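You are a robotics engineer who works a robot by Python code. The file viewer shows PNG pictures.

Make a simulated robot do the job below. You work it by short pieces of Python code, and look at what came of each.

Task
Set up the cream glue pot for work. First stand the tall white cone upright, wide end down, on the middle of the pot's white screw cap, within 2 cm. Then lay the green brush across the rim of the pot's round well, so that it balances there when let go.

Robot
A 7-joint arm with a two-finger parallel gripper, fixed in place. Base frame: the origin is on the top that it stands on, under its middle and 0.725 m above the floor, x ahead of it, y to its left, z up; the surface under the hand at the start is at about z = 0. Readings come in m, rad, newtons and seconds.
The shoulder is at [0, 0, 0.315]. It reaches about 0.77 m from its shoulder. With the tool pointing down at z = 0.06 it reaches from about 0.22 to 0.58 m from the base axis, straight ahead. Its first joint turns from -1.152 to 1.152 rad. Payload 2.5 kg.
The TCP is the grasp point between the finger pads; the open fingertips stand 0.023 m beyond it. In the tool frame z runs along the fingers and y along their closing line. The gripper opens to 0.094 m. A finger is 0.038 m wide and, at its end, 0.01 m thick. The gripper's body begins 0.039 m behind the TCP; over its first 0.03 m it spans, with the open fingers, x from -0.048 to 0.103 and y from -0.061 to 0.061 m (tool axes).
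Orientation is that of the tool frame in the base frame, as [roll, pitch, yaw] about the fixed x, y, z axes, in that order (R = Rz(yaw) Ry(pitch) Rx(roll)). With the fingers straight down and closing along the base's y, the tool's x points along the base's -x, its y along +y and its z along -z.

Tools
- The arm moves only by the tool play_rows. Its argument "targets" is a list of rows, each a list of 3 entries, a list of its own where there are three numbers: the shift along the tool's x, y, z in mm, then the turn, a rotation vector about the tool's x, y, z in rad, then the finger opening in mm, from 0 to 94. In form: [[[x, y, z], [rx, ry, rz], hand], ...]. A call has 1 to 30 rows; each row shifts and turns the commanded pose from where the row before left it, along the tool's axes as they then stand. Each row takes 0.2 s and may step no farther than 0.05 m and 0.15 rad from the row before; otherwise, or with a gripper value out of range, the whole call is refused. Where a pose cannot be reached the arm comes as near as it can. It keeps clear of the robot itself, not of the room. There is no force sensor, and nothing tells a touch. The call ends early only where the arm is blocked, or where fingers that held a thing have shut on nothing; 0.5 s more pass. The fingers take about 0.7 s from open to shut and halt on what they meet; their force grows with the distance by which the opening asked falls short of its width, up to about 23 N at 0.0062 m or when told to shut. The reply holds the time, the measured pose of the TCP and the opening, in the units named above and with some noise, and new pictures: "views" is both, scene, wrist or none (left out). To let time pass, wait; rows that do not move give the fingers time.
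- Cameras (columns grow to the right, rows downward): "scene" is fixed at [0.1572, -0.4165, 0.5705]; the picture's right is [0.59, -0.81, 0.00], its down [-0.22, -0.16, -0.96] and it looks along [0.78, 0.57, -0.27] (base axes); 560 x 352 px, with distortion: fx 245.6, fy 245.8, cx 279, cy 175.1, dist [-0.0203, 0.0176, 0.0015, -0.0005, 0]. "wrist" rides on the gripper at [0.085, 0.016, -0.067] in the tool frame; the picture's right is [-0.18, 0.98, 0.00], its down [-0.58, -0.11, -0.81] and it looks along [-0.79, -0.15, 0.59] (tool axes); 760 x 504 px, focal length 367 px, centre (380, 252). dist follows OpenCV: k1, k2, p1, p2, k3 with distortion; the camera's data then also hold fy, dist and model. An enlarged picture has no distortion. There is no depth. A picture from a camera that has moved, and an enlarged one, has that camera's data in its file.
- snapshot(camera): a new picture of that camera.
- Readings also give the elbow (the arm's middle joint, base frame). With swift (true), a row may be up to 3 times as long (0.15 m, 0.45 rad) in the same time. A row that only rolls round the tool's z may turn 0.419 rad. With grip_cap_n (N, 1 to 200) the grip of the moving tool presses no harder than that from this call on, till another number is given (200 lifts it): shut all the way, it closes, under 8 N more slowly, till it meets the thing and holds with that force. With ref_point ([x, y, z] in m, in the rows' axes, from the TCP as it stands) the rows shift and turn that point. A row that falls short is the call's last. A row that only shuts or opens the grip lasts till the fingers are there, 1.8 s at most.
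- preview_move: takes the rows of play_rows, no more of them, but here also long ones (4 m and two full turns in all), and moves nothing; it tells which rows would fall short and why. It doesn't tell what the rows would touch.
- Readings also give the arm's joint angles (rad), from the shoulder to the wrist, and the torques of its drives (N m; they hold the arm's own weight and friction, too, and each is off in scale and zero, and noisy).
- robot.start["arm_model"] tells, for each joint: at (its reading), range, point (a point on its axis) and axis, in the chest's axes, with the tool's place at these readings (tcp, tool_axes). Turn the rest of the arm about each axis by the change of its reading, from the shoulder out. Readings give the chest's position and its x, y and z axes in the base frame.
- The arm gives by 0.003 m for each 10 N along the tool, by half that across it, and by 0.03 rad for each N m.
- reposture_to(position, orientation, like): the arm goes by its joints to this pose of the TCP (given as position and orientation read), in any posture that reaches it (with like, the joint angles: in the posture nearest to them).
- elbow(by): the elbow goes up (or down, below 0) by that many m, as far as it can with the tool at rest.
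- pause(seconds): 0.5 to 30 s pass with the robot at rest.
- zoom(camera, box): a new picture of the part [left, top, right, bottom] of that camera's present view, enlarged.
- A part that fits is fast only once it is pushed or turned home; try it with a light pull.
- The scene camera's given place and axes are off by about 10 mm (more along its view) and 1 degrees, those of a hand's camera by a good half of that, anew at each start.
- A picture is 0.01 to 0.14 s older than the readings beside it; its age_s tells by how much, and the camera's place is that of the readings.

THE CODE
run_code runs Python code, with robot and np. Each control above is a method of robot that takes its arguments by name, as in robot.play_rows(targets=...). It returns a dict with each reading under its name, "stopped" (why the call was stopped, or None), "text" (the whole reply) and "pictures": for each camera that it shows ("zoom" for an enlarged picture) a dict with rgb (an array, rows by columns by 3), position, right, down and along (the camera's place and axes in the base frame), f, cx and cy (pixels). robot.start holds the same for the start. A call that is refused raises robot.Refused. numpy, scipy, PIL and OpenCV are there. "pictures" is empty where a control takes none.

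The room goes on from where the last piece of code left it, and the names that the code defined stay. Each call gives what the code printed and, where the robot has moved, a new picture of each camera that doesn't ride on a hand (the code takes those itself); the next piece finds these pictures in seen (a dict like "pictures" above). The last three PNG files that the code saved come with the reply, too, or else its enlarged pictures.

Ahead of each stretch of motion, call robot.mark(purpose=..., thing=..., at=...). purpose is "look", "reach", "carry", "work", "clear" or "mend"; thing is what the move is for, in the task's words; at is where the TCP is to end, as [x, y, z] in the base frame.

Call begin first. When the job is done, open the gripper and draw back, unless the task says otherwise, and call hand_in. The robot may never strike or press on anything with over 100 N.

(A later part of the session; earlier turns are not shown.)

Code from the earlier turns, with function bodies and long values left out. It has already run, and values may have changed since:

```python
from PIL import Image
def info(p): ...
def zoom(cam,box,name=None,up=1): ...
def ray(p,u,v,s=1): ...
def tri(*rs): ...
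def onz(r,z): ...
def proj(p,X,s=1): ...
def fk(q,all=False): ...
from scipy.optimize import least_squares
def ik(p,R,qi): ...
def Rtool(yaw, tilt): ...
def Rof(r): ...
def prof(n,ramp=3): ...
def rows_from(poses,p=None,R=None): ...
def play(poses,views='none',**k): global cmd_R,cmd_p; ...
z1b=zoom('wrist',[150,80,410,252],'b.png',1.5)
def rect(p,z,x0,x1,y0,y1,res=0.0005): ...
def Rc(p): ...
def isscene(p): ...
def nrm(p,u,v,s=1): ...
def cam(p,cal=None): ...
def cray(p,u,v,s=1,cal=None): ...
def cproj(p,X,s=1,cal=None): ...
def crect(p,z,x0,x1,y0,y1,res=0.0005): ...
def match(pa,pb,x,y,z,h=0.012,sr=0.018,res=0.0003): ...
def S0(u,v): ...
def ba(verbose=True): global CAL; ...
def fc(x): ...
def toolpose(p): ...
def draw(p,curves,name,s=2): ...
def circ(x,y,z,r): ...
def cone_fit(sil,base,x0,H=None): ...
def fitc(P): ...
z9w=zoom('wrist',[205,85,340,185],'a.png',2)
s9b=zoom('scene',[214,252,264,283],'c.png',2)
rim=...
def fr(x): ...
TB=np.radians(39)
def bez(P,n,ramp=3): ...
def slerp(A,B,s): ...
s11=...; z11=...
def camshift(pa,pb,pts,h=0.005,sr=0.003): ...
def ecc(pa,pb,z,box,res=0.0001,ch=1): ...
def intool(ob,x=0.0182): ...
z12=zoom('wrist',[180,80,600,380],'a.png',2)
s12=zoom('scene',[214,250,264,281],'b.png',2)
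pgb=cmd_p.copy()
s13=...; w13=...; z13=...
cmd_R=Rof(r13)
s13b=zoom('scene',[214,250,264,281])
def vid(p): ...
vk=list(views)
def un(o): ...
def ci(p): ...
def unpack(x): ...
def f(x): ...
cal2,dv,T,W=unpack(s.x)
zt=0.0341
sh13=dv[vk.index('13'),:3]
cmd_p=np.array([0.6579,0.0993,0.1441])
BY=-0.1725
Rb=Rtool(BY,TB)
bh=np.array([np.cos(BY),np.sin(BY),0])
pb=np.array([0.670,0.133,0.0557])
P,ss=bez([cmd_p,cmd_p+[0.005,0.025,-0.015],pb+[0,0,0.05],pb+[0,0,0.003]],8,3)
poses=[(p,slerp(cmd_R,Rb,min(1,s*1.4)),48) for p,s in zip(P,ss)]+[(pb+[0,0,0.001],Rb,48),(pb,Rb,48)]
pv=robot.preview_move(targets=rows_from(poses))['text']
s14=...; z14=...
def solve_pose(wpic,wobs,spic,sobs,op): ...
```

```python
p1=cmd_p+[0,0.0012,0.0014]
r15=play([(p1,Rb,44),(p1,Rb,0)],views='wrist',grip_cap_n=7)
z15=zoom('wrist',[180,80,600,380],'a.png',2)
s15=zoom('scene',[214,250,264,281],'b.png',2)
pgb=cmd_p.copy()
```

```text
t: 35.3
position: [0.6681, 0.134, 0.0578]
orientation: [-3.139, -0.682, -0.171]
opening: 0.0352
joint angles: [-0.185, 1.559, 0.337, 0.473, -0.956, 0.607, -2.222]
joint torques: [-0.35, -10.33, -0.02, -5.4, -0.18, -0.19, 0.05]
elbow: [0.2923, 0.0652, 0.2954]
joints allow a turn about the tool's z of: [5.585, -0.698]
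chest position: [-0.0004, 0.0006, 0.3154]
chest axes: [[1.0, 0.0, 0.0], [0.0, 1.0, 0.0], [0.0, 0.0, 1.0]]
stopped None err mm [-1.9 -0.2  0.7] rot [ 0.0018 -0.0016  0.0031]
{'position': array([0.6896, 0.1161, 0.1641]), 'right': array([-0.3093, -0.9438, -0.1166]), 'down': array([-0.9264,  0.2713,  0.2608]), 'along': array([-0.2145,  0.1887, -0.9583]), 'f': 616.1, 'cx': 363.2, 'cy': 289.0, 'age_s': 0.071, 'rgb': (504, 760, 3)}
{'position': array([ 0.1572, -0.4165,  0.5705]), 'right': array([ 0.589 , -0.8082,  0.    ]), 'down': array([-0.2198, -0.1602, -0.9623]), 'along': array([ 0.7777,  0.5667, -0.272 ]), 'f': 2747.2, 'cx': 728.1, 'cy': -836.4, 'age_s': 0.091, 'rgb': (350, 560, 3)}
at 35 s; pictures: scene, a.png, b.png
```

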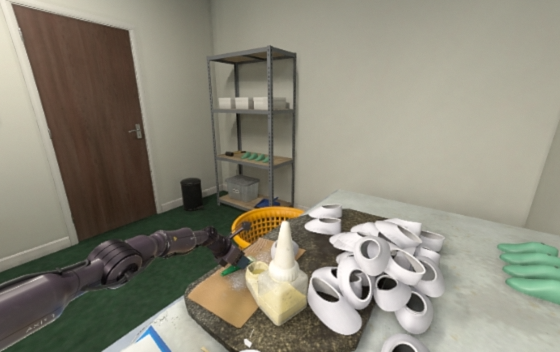

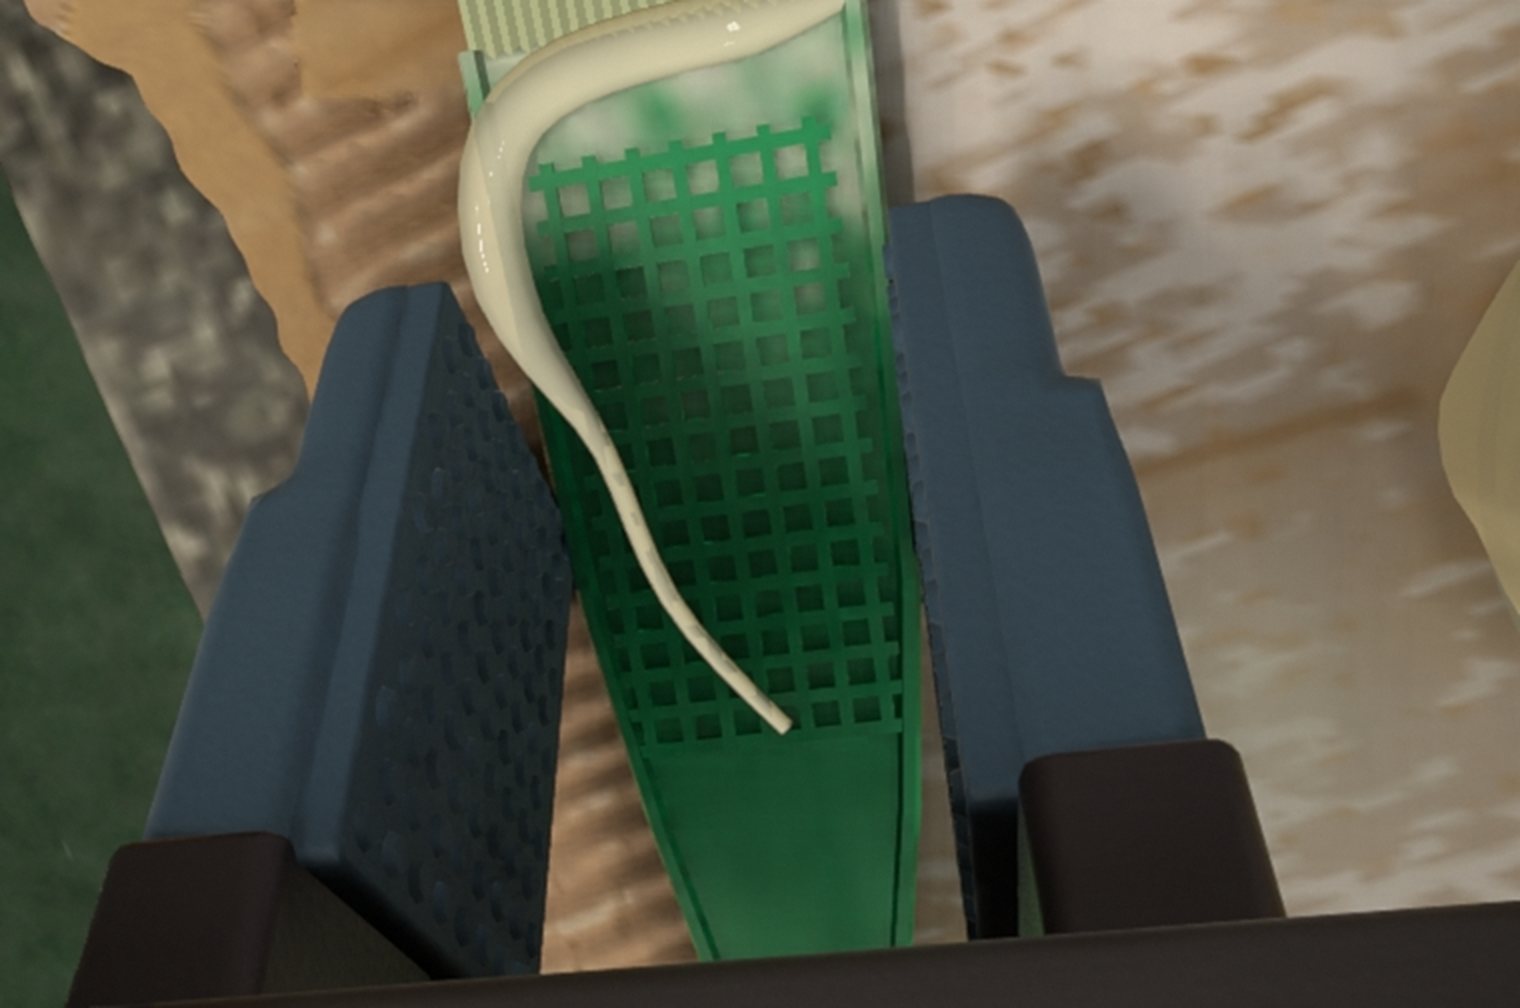

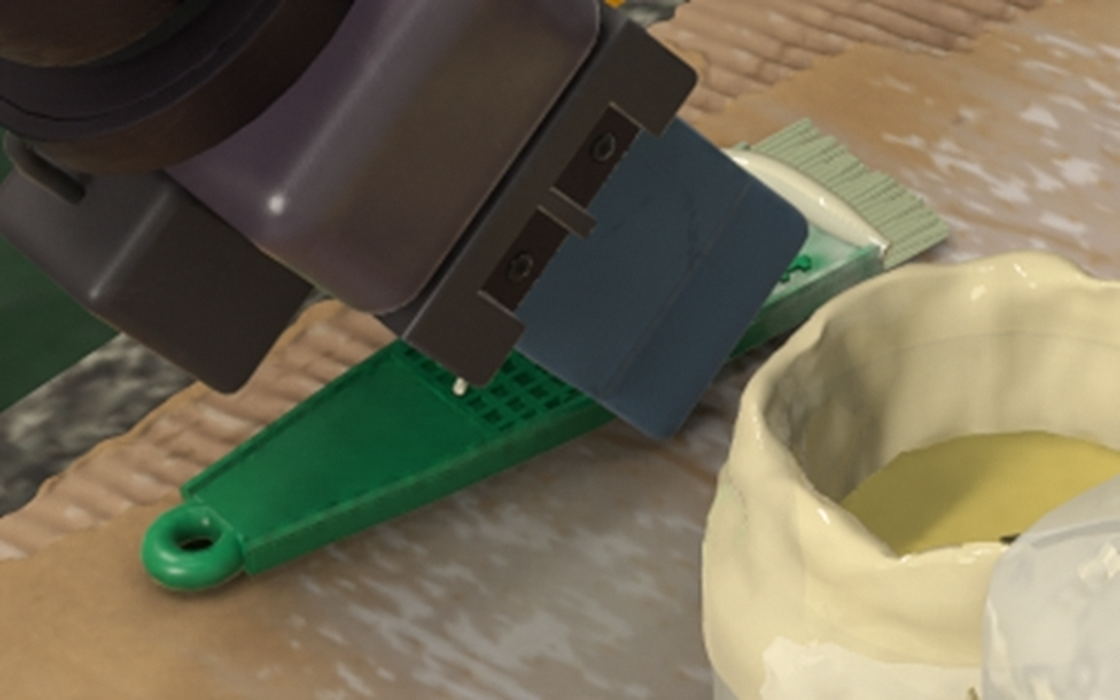

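```python
robot.mark(purpose='carry',thing='green brush',at=[0.645,0.0226,0.114])
p0=cmd_p.copy()
r16=play([(p0+[-z*0.15,0,z],Rb,0) for z in (.002,.005,.009,.012)],views='wrist')
z16=zoom('wrist',[180,80,600,380],'a.png',2)
s16=zoom('scene',[214,250,264,281],'b.png',2)
```

```text
t: 36.5
position: [0.6676, 0.1329, 0.0681]
orientation: [-3.139, -0.682, -0.171]
opening: 0.035
joint angles: [-0.176, 1.496, 0.318, 0.564, -0.969, 0.59, -2.18]
joint torques: [0.54, -11.81, 0.32, -6.46, -0.23, -0.19, -0.12]
elbow: [0.2937, 0.0623, 0.3073]
joints allow a turn about the tool's z of: [5.585, -0.873]
chest position: [-0.0004, 0.0006, 0.3154]
chest axes: [[1.0, 0.0, 0.0], [0.0, 1.0, 0.0], [0.0, 0.0, 1.0]]
stopped None err mm [-0.6 -1.3 -1. ] rot [ 0.0018 -0.0016  0.0031]
{'position': array([0.6882, 0.1154, 0.1742]), 'right': array([-0.3093, -0.9438, -0.1166]), 'down': array([-0.9265,  0.2714,  0.2607]), 'along': array([-0.2144,  0.1886, -0.9583]), 'f': 616.1, 'cx': 363.2, 'cy': 289.0, 'age_s': 0.083, 'rgb': (504, 760, 3)}
{'position': array([ 0.1572, -0.4165,  0.5705]), 'right': array([ 0.5889, -0.8082,  0.    ]), 'down': array([-0.2198, -0.1602, -0.9623]), 'along': array([ 0.7777,  0.5667, -0.272 ]), 'f': 2747.2, 'cx': 728.1, 'cy': -836.4, 'age_s': 0.102, 'rgb': (350, 560, 3)}
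at 36 s; pictures: scene, a.png, b.png
```

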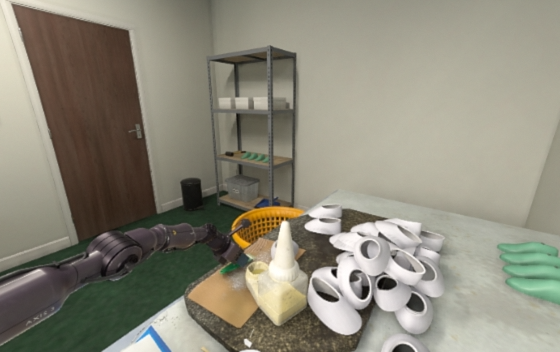

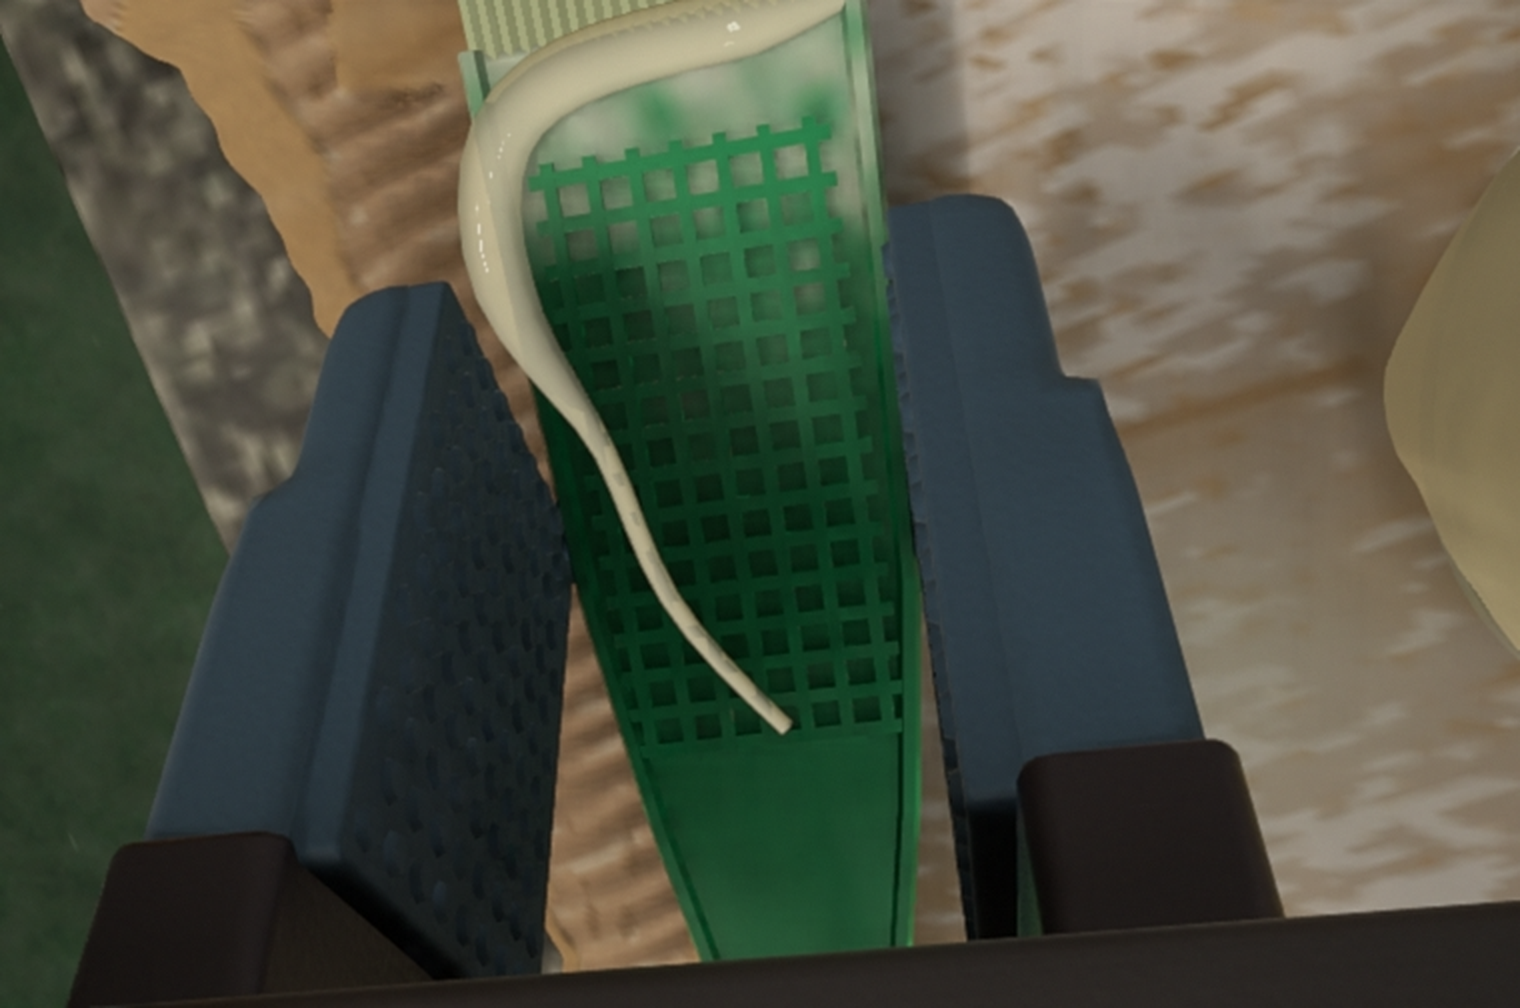

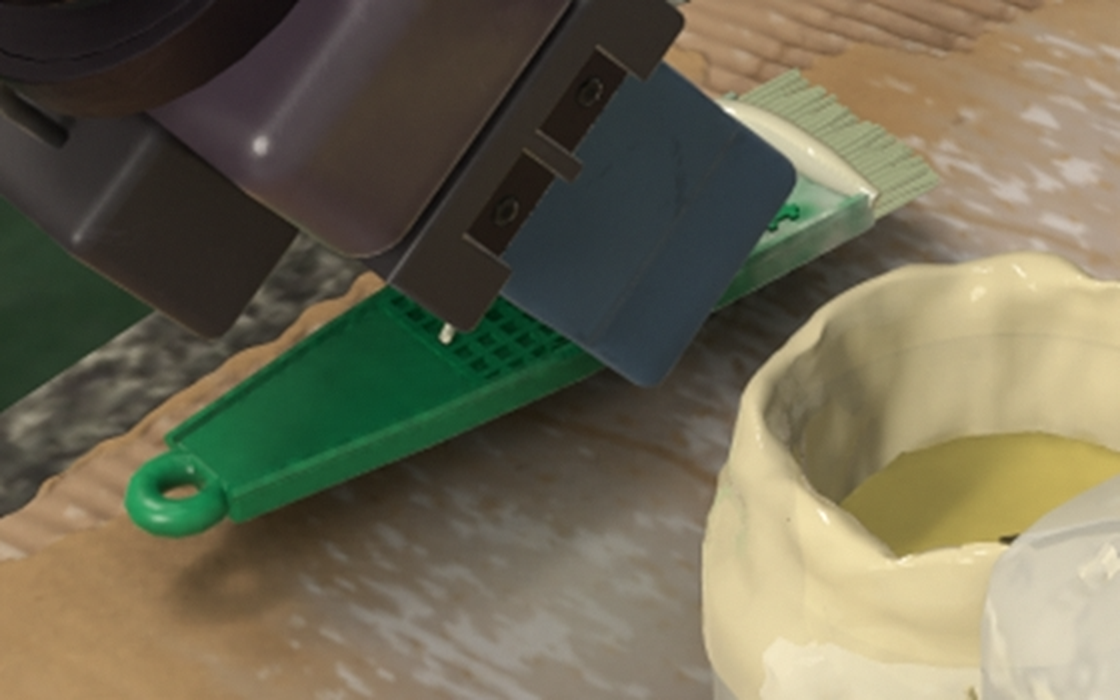

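```python
s=least_squares(fr,[.647,.023,.09,.032],x_scale=.01);RIM=s.x;print(RIM.round(4))
Rw=Rtool(-0.23,TB)
pw=np.array([0.6455,0.023,0.114]);ph=pw+[0,0,0.012]
P,ss=bez([cmd_p,cmd_p+[-0.008,0.004,0.088],ph+[0.004,0.035,0.028],ph],17,4)
poses=[(p,slerp(cmd_R,Rw,np.clip((s-.15)/.8,0,1)),0) for p,s in zip(P,ss)]
print(np.round(np.array(P)-[0,0,0.0298],3).tolist())
pv=robot.preview_move(targets=rows_from(poses))['text'];print(pv)
ok=all(p[2]-0.0298>0.095 for p in P if p[1]<0.105)
print(ok)
if pv.startswith('every row') and ok:
    robot.mark(purpose='carry',thing='green brush',at=[float(x) for x in pw])
    r17=play(poses,views='wrist')
    w17=r17['pictures']['wrist']
    z17=zoom('wrist',[180,80,600,380],'a.png',2)
    s17=zoom('scene',[222,238,292,282],'b.png',2)
```

```text
[0.6452 0.0232 0.0838 0.0316]
[[0.668, 0.134, 0.042], [0.667, 0.134, 0.047], [0.667, 0.134, 0.055], [0.666, 0.133, 0.065], [0.664, 0.129, 0.077], [0.662, 0.124, 0.088], [0.66, 0.116, 0.098], [0.658, 0.106, 0.106], [0.656, 0.095, 0.111], [0.654, 0.082, 0.113], [0.652, 0.07, 0.114], [0.65, 0.057, 0.112], [0.648, 0.045, 0.108], [0.647, 0.036, 0.104], [0.646, 0.029, 0.101], [0.646, 0.025, 0.098], [0.646, 0.023, 0.096]]
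every row is in reach
True
t: 40.2
position: [0.6443, 0.0224, 0.1253]
orientation: [3.141, -0.684, -0.228]
opening: 0.035
joint angles: [0.028, 1.155, 0.227, 1.065, -0.998, 0.415, -2.089]
joint torques: [0.48, -11.7, 0.51, -5.76, -0.22, -0.21, -0.07]
elbow: [0.286, -0.0013, 0.4134]
joints allow a turn about the tool's z of: [6.283, -1.047]
chest position: [-0.0004, 0.0006, 0.3154]
chest axes: [[1.0, 0.0, 0.0], [0.0, 1.0, 0.0], [0.0, 0.0, 1.0]]
stopped None err mm [-1.2 -0.6 -0.7] rot [-0.0012 -0.0031  0.0016]
{'position': array([0.664 , 0.0027, 0.2299]), 'right': array([-0.3646, -0.924 , -0.1157]), 'down': array([-0.909 ,  0.3261,  0.2598]), 'along': array([-0.2023,  0.1998, -0.9587]), 'f': 616.1, 'cx': 363.2, 'cy': 289.0, 'age_s': 0.099, 'rgb': (504, 760, 3)}
{'position': array([ 0.1572, -0.4165,  0.5705]), 'right': array([ 0.5889, -0.8082,  0.    ]), 'down': array([-0.2198, -0.1602, -0.9623]), 'along': array([ 0.7777,  0.5667, -0.272 ]), 'f': 1947.8, 'cx': 454.6, 'cy': -498.4, 'age_s': 0.086, 'rgb': (350, 560, 3)}
at 40 s; pictures: scene, a.png, b.png
```

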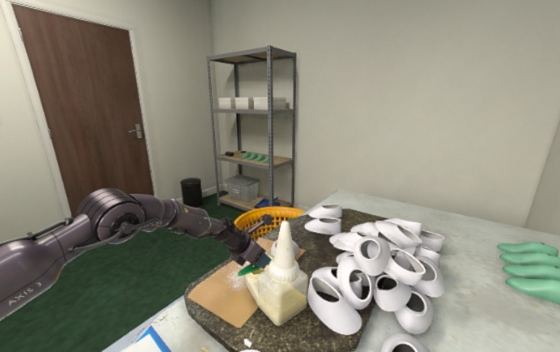

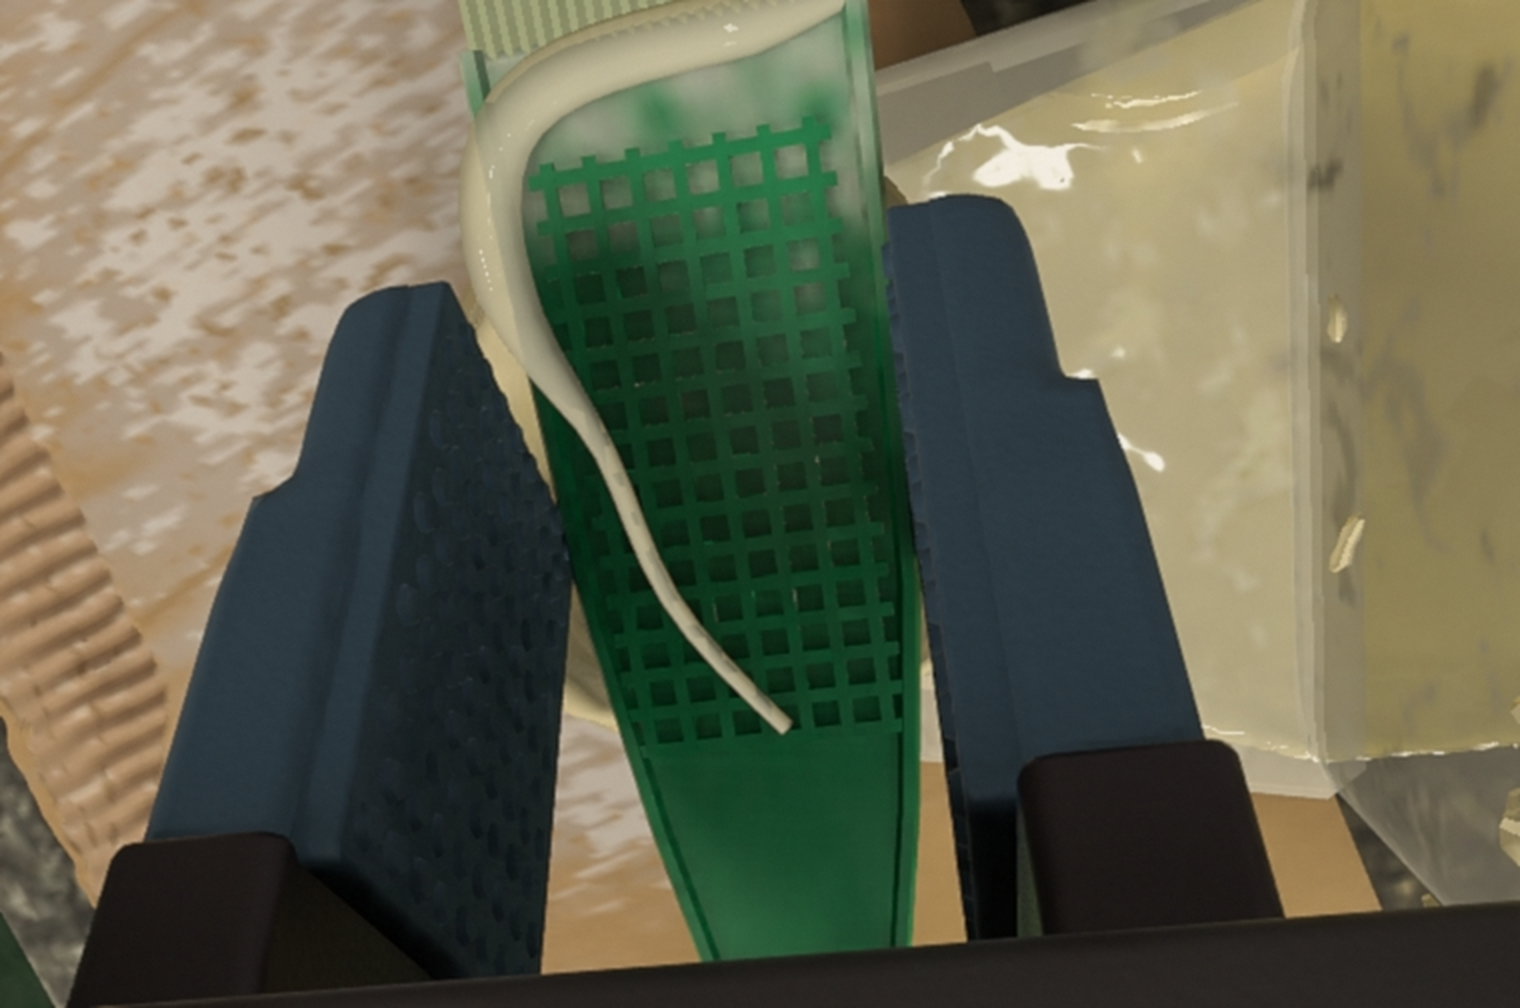

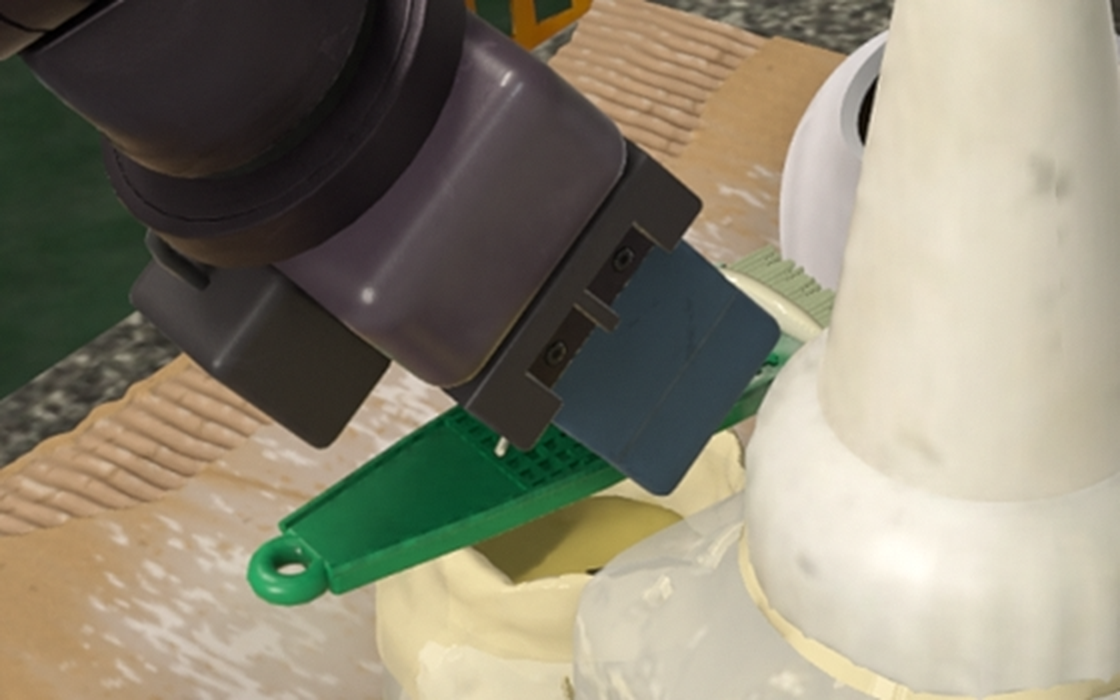

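```python
tp,tR=toolpose(z17);print(tp)
for x,y in [(0.69,0.085),(0.71,0.07),(0.68,0.10)]:
    print(match(z1b,z17,x,y,0.0278,h=0.008,sr=0.005,res=0.00015)[:2])
print('gend',tri(cray(z17,788,730,2),cray(s17,500,452,2)), tri(cray(z15,788,730,2),cray(s15,460,388,2)),toolpose(z15)[0])
# rim height round the circle from two wrist views
for a,b in [((1095,345),(360,355)),]:
    pass
draw(z17,[circ(*RIM),circ(*RIM[:3],0.001),circ(*(tp+tR@[-.0184,0,.0226]-[0,0,0.012]),0.002)],'a.png')
draw(s13,[circ(*RIM)]+[circ(*(RIM[:3]+sg*0.027*np.array([np.cos(-.23),np.sin(-.23),0])+t*np.array([-np.sin(-.23),np.cos(-.23),0])),0.001) for sg in(1,-1) for t in (.016,-.016)],'b.png')
draw(w13,[circ(*RIM)-sh13],'c.png')
```

```text
[0.64445806 0.02215566 0.1243313 ]
(0.6679797172546387, array([ 0.00065, -0.0007 ,  0.     ]))
(0.3649264872074127, array([ 0.00065, -0.00025,  0.     ]))
(0.8546431064605713, array([ 0.00065, -0.0007 ,  0.     ]))
gend (array([0.6236, 0.0247, 0.1019]), [0.0, 0.0]) (array([0.6479, 0.1356, 0.0353]), [0.0005, 0.0005]) [0.66885976 0.13449566 0.0585699 ]
at 40 s; pictures: a.png, b.png, c.png
```

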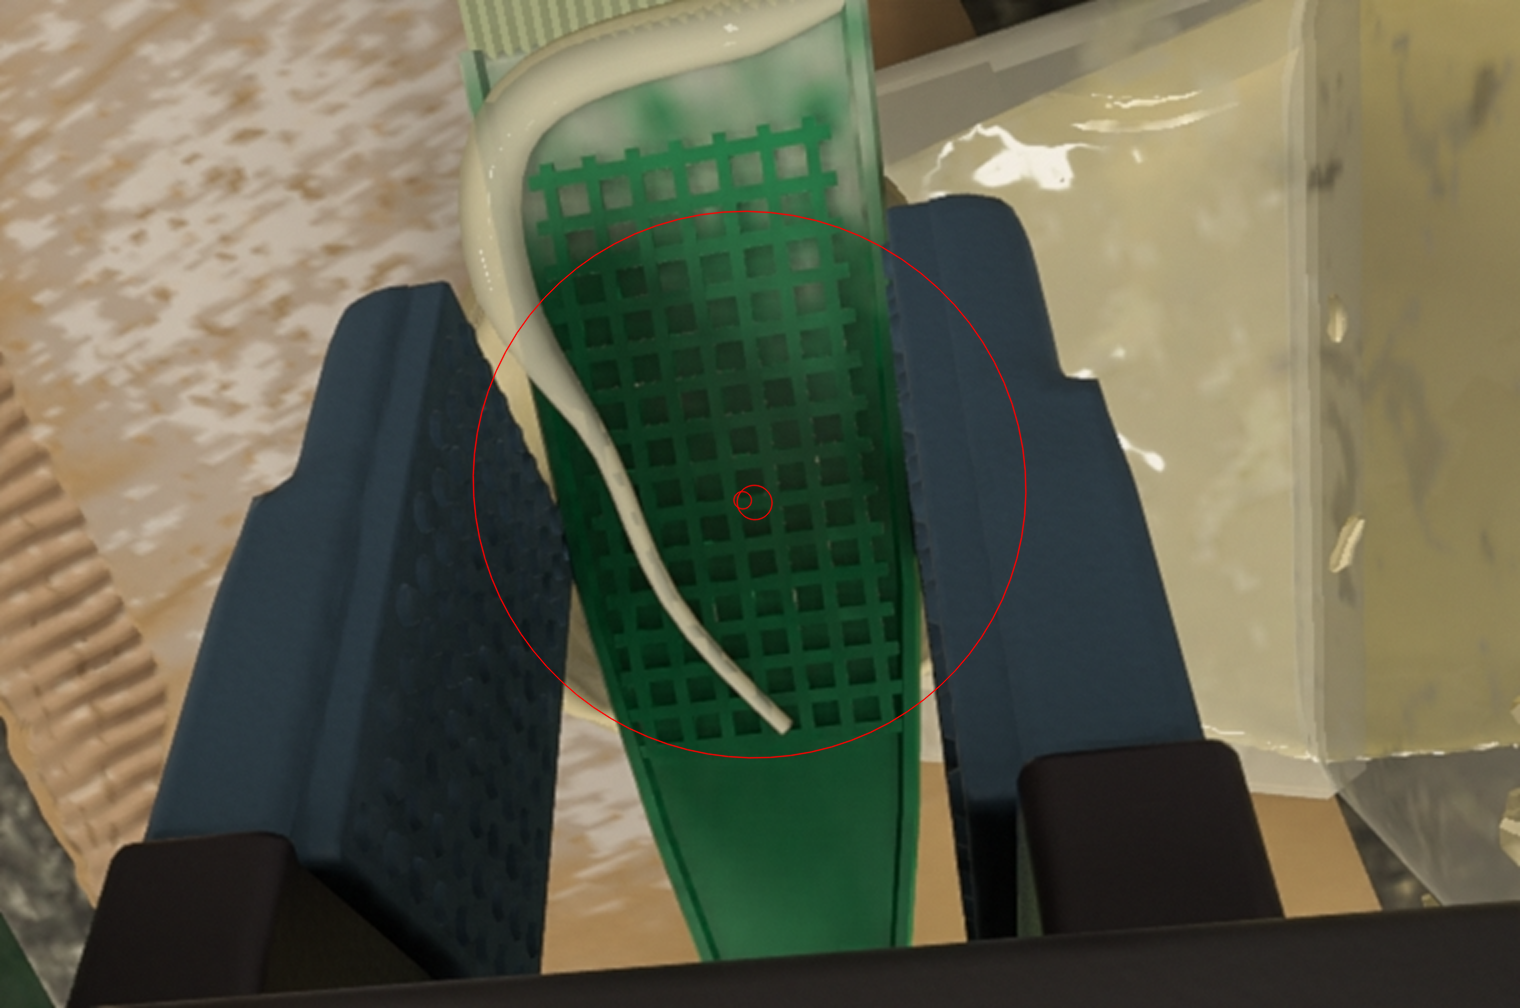

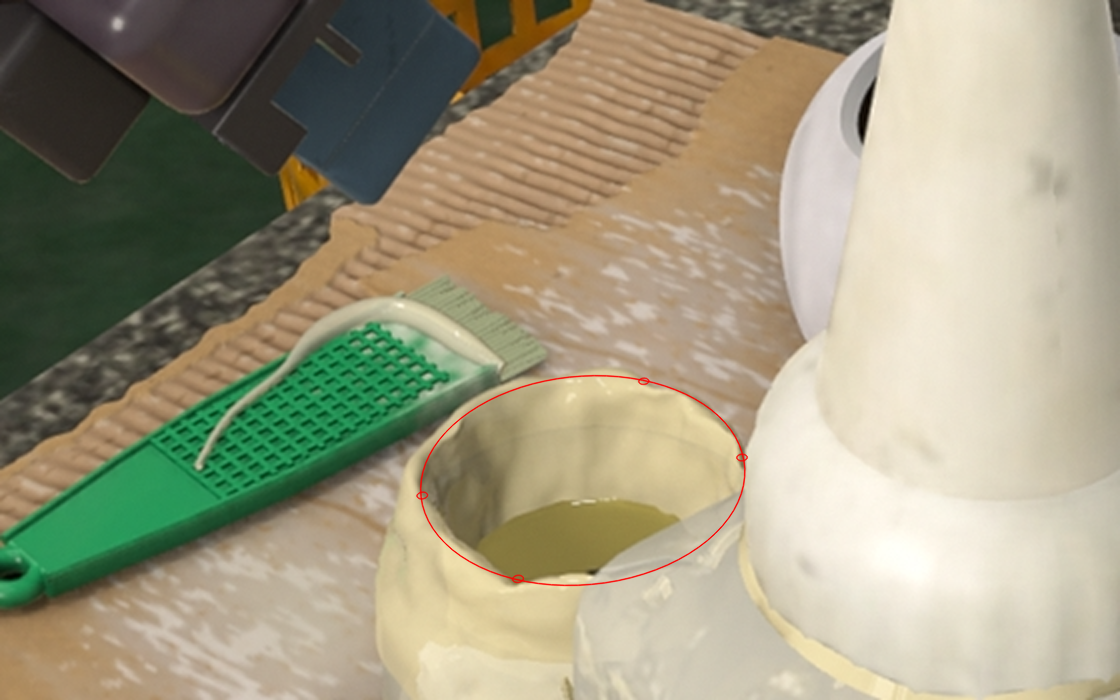

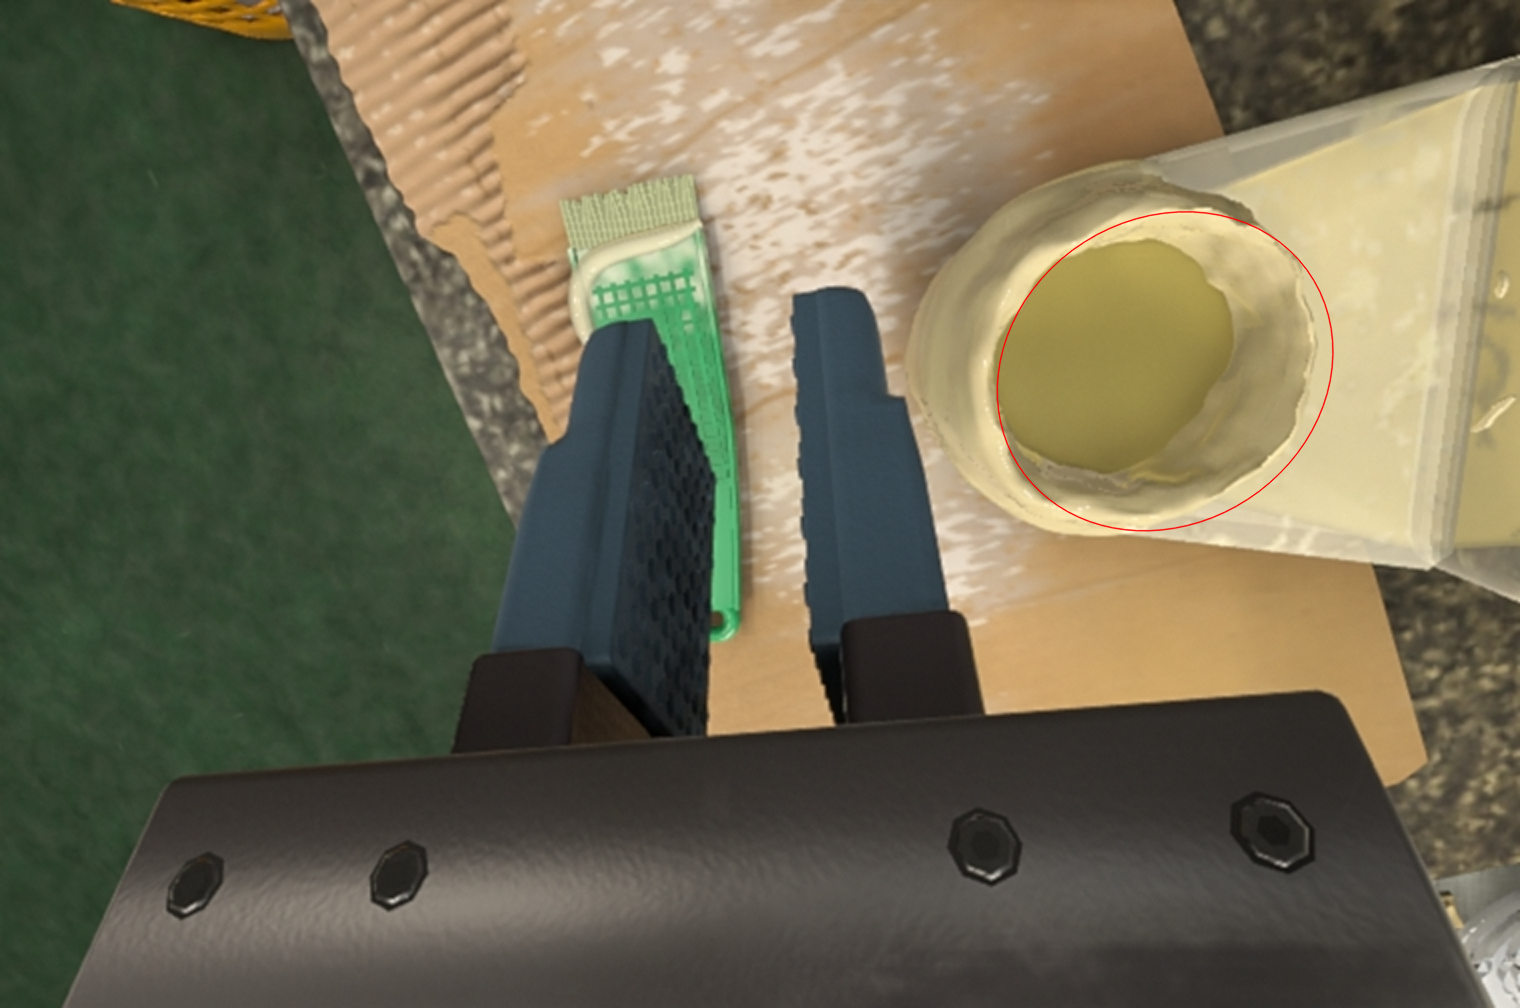

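```python
rim13=[(w13,u,v,2) for u,v in [(986,365),(1015,295),(1070,245),(1130,215),(1200,210),(1270,240),(1312,320),(1300,400),(1240,478),(1160,517),(1090,512),(1020,470)]]
sh9=dv[vk.index('9'),:3]
rr=[(cray(*o)[0]+(sh9 if o[0] is z9w else sh13 if o[0] is w13 else 0),cray(*o)[1]) for o in rim+rim13]
s=least_squares(lambda x:np.array([np.linalg.norm((c+d*(x[2]-c[2])/d[2])[:2]-x[:2])-x[3] for c,d in rr])*1000,RIM,x_scale=.01);RIM=s.x;print(RIM.round(4),s.fun.round(1))
d=np.array([np.clip(RIM[0]-0.644,-.003,.003),np.clip(RIM[1]-0.0228,-.003,.003),np.clip(RIM[2]-0.0952,-0.0135,-0.010)]);print(d)
p0=cmd_p.copy()
robot.mark(purpose='carry',thing='green brush',at=[float(x) for x in p0+d])
r18=play([(p0+d*[a,a,s],cmd_R,0) for a,s in [(.4,.22),(.8,.5),(1,.74),(1,.9),(1,1)]],views='wrist')
z18=zoom('wrist',[180,80,600,380],'a.png',2)
s18=zoom('scene',[232,250,282,281],'b.png',2)
```

```text
[0.6465 0.0249 0.0821 0.0315] [-0.6  0.3 -1.8 -1.  -0.2  0.7  1.4  0.1  0.9  0.1  1.4  0.5 -0.6 -1.1
  0.5  1.9  1.2  1.6  0.6  1.1 -0.7 -0.3 -0.1 -1.2  2.2 -1.2  0.3 -0.1
 -0.8 -0.1  0.4  0.7 -0.1 -1.2 -1.7 -1.  -1.4 -0.9]
[ 0.00254271  0.00208609 -0.01306612]
t: 41.4
position: [0.6482, 0.025, 0.1127]
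orientation: [-3.14, -0.684, -0.228]
opening: 0.035
joint angles: [0.016, 1.192, 0.218, 1.033, -1.002, 0.41, -2.08]
joint torques: [-0.2, -11.22, 0.21, -5.84, -0.24, -0.31, 0.0]
elbow: [0.2901, 0.0005, 0.3994]
joints allow a turn about the tool's z of: [6.283, -1.047]
chest position: [-0.0004, 0.0006, 0.3154]
chest axes: [[1.0, 0.0, 0.0], [0.0, 1.0, 0.0], [0.0, 0.0, 1.0]]
stopped None err mm [ 0.2 -0.1 -0.2] rot [ 0.0004 -0.0035  0.003 ]
{'position': array([0.666 , 0.0062, 0.2188]), 'right': array([-0.3634, -0.9243, -0.1167]), 'down': array([-0.9095,  0.3248,  0.2594]), 'along': array([-0.202 ,  0.2004, -0.9586]), 'f': 616.1, 'cx': 363.2, 'cy': 289.0, 'age_s': 0.077, 'rgb': (504, 760, 3)}
{'position': array([ 0.1572, -0.4165,  0.5705]), 'right': array([ 0.5889, -0.8082,  0.    ]), 'down': array([-0.2198, -0.1602, -0.9623]), 'along': array([ 0.7777,  0.5667, -0.272 ]), 'f': 2747.2, 'cx': 526.2, 'cy': -836.4, 'age_s': 0.097, 'rgb': (350, 560, 3)}
at 41 s; pictures: scene, a.png, b.png
```

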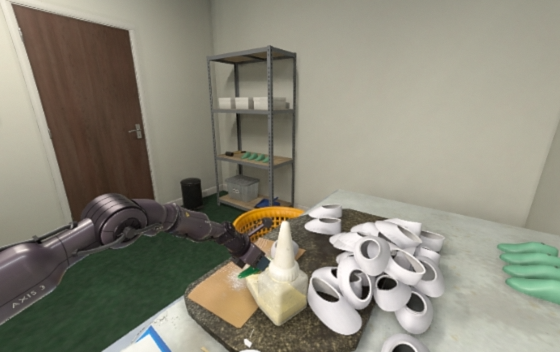

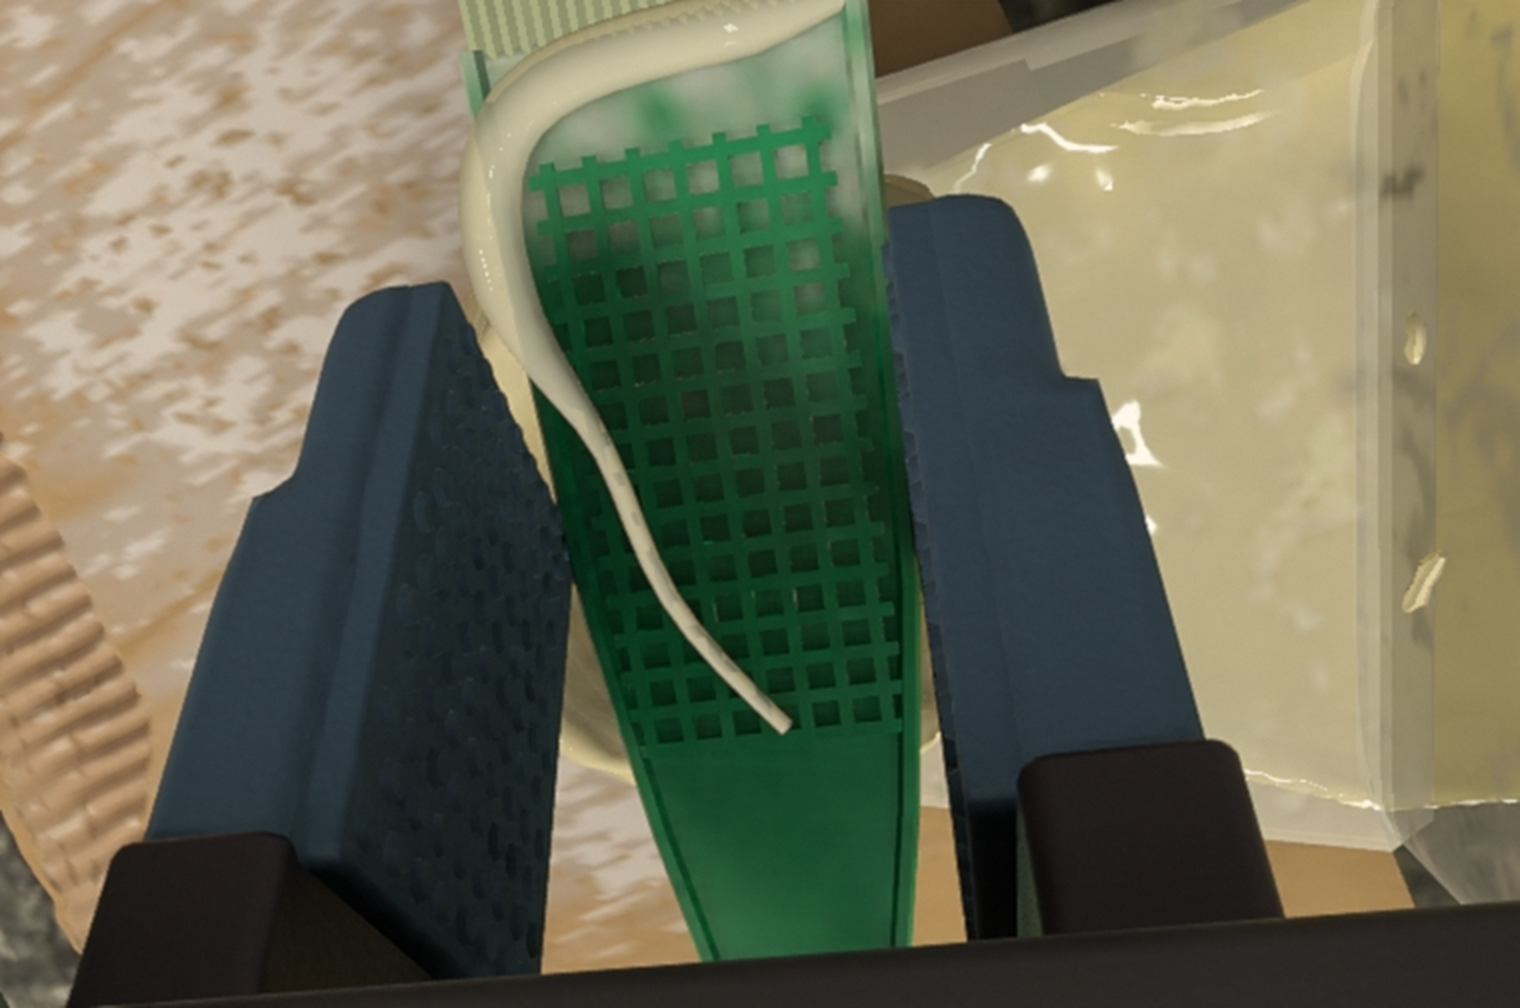

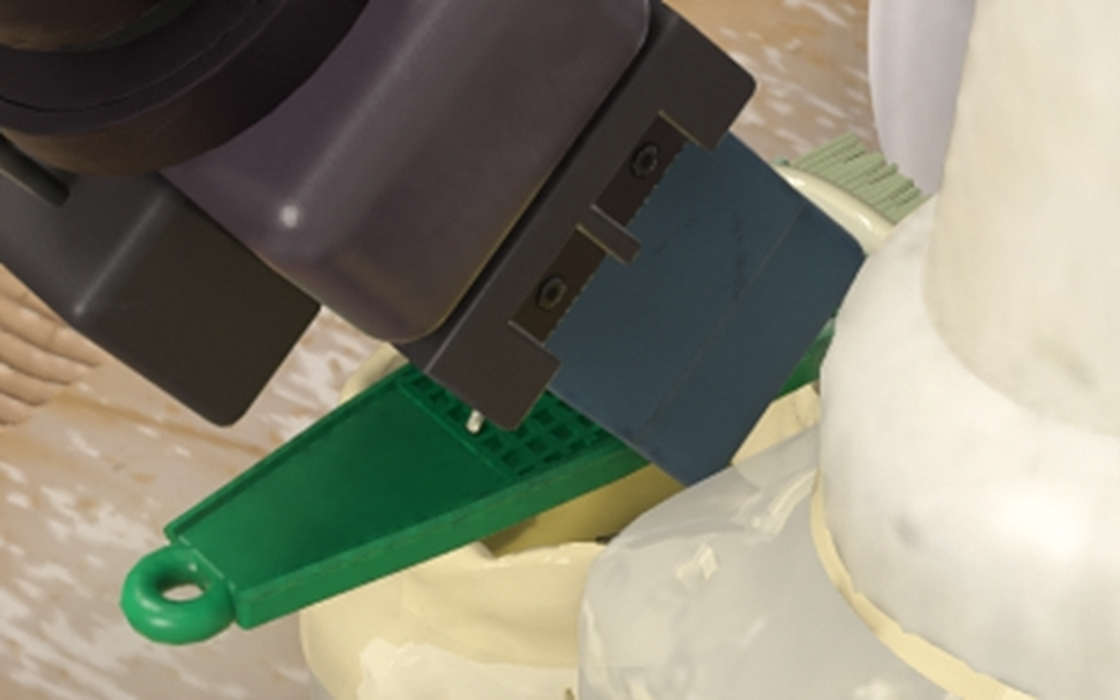

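```python
p0=cmd_p.copy();d=np.array([0,0,-0.0025])
r19=play([(p0+d*s,cmd_R,0) for s in (.55,1)],views='wrist')
z19=zoom('wrist',[180,80,600,380],'a.png',2)
s19=zoom('scene',[232,250,282,281],'b.png',2)
```

```text
t: 42.3
position: [0.647, 0.0256, 0.1115]
orientation: [-3.139, -0.681, -0.232]
opening: 0.035
joint angles: [0.014, 1.194, 0.213, 1.037, -1.004, 0.403, -2.072]
joint torques: [0.64, -9.87, 0.51, -5.28, -0.15, -0.08, -0.19]
elbow: [0.2884, 0.0009, 0.4031]
joints allow a turn about the tool's z of: [6.283, -1.047]
chest position: [-0.0004, 0.0006, 0.3154]
chest axes: [[1.0, 0.0, 0.0], [0.0, 1.0, 0.0], [0.0, 0.0, 1.0]]
stopped None err mm [-1.   0.5  1.1] rot [ 0.0019 -0.0008 -0.0004]
{'position': array([0.6673, 0.0048, 0.2162]), 'right': array([-0.3641, -0.9241, -0.1168]), 'down': array([-0.9092,  0.3254,  0.2595]), 'along': array([-0.2017,  0.2006, -0.9587]), 'f': 616.1, 'cx': 363.2, 'cy': 289.0, 'age_s': 0.09, 'rgb': (504, 760, 3)}
{'position': array([ 0.1572, -0.4165,  0.5705]), 'right': array([ 0.589 , -0.8082,  0.    ]), 'down': array([-0.2198, -0.1602, -0.9623]), 'along': array([ 0.7777,  0.5667, -0.272 ]), 'f': 2747.2, 'cx': 526.2, 'cy': -836.4, 'age_s': 0.076, 'rgb': (350, 560, 3)}
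at 42 s; pictures: scene, a.png, b.png
```

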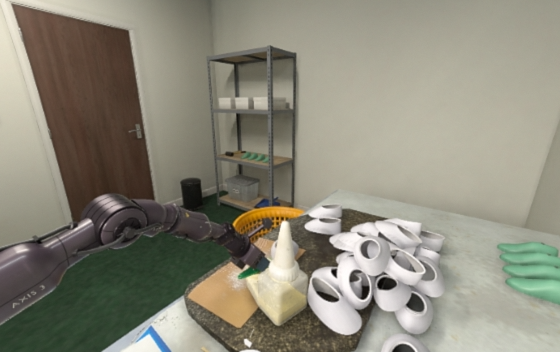

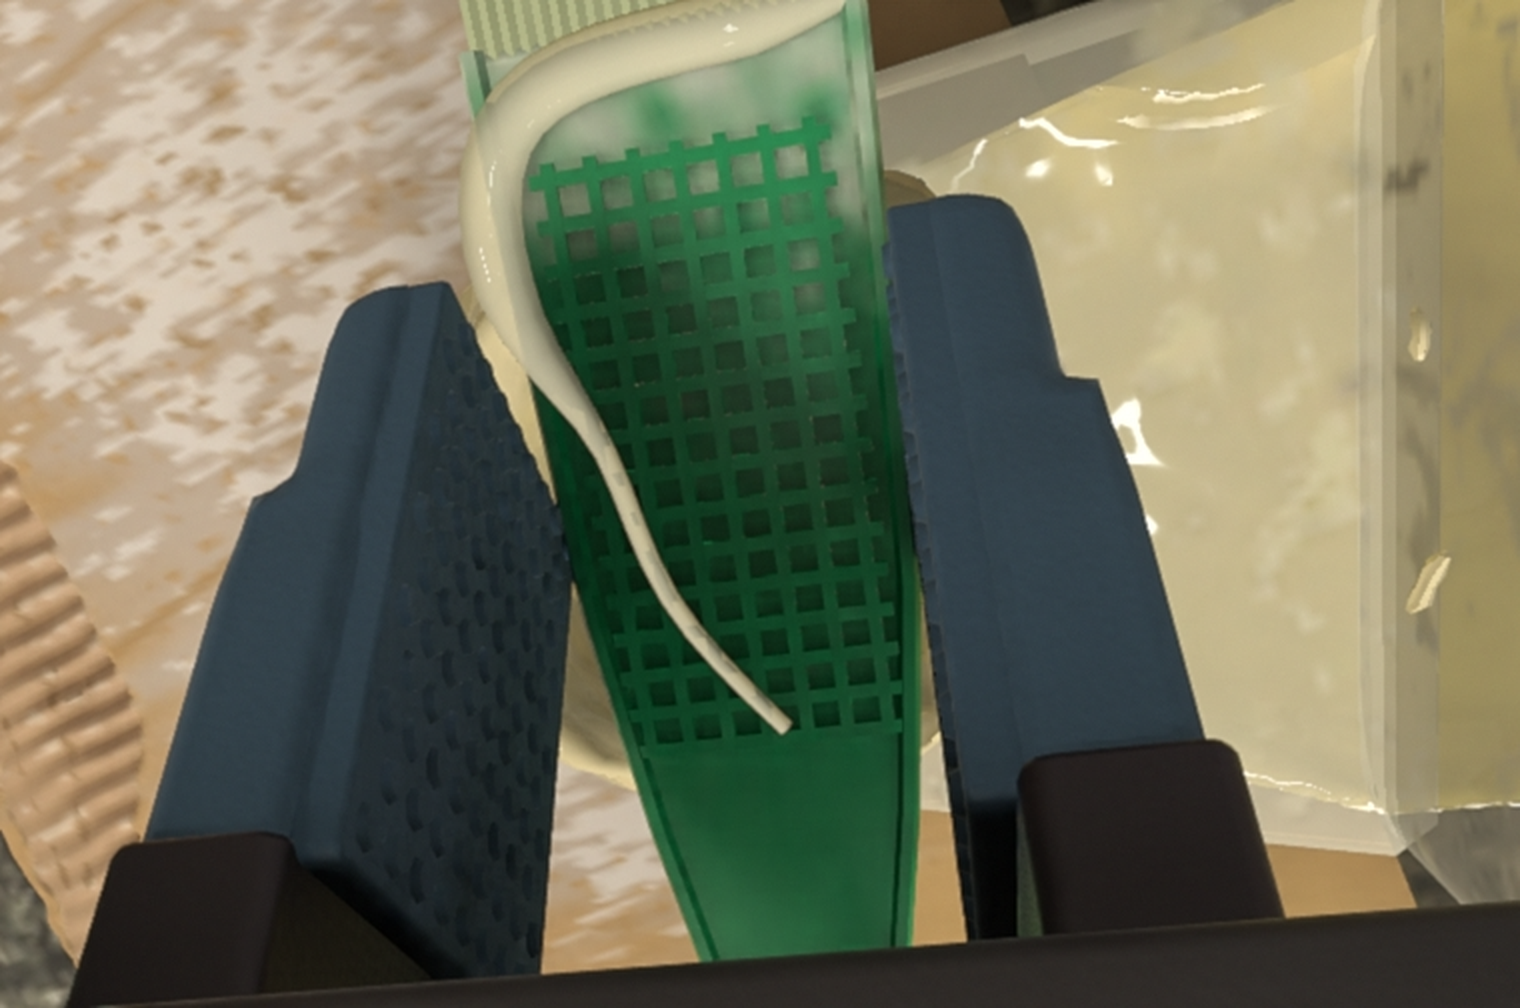

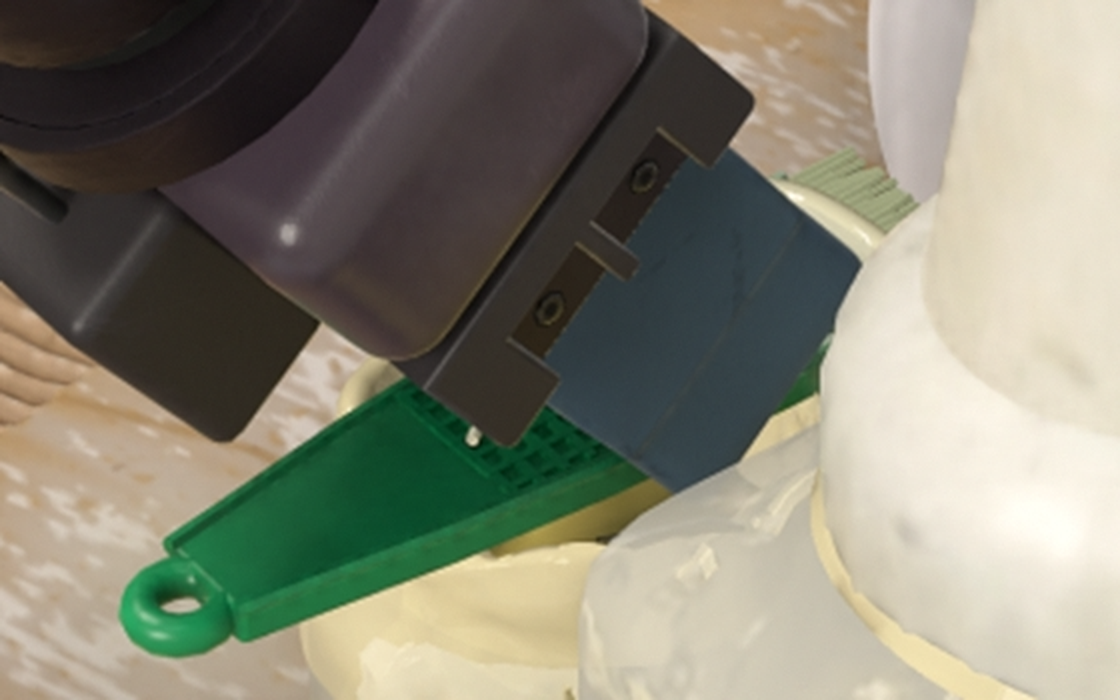

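```python
p0=cmd_p.copy();pe=p0+[-0.075,0.025,0.135]
P,ss=bez([p0+[0,0,0.004],p0+[0,0,0.05],pe+[0.03,-0.01,-0.04],pe],8,3)
poses=[(p0,cmd_R,42),(p0+[0,0,0.004],cmd_R,42)]+[(p,cmd_R,min(94,42+70*s)) for p,s in zip(P,ss)]
pv=robot.preview_move(targets=rows_from(poses))['text'];print(pv)
if pv.startswith('every row'):
    robot.mark(purpose='clear',thing='green brush',at=[float(x) for x in pe])
    r20=play(poses,views='wrist')
    w20=r20['pictures']['wrist'];Image.fromarray(w20['rgb']).resize((1520,1008),Image.LANCZOS).save('a.png')
    s20=zoom('scene',[215,215,335,290],'b.png',2)
    s20b=zoom('scene',[232,250,282,281],'c.png',2)
```

```text
every row is in reach
t: 44.8
position: [0.5724, 0.0496, 0.244]
orientation: [3.137, -0.681, -0.224]
opening: 0.0941
joint angles: [0.014, 0.705, 0.253, 1.492, -0.96, 0.476, -2.019]
joint torques: [1.04, -9.38, 0.63, -6.13, -0.18, -0.1, -0.11]
elbow: [0.2159, 0.005, 0.524]
joints allow a turn about the tool's z of: [6.283, -1.047]
chest position: [-0.0004, 0.0006, 0.3154]
chest axes: [[1.0, 0.0, 0.0], [0.0, 1.0, 0.0], [0.0, 0.0, 1.0]]
stopped None err mm [-0.6 -0.5 -1.4] rot [-0.0035  0.0005  0.0031]
{'position': array([ 0.1572, -0.4165,  0.5705]), 'right': array([ 0.5889, -0.8082,  0.    ]), 'down': array([-0.2198, -0.1602, -0.9623]), 'along': array([ 0.7777,  0.5667, -0.272 ]), 'f': 1142.2, 'cx': 298.2, 'cy': -185.3, 'age_s': 0.081, 'rgb': (350, 560, 3)}
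{'position': array([ 0.1572, -0.4165,  0.5705]), 'right': array([ 0.5889, -0.8082,  0.    ]), 'down': array([-0.2198, -0.1602, -0.9623]), 'along': array([ 0.7777,  0.5667, -0.272 ]), 'f': 2747.2, 'cx': 526.2, 'cy': -836.4, 'age_s': 0.081, 'rgb': (350, 560, 3)}
at 45 s; pictures: scene, a.png, b.png, c.png
```

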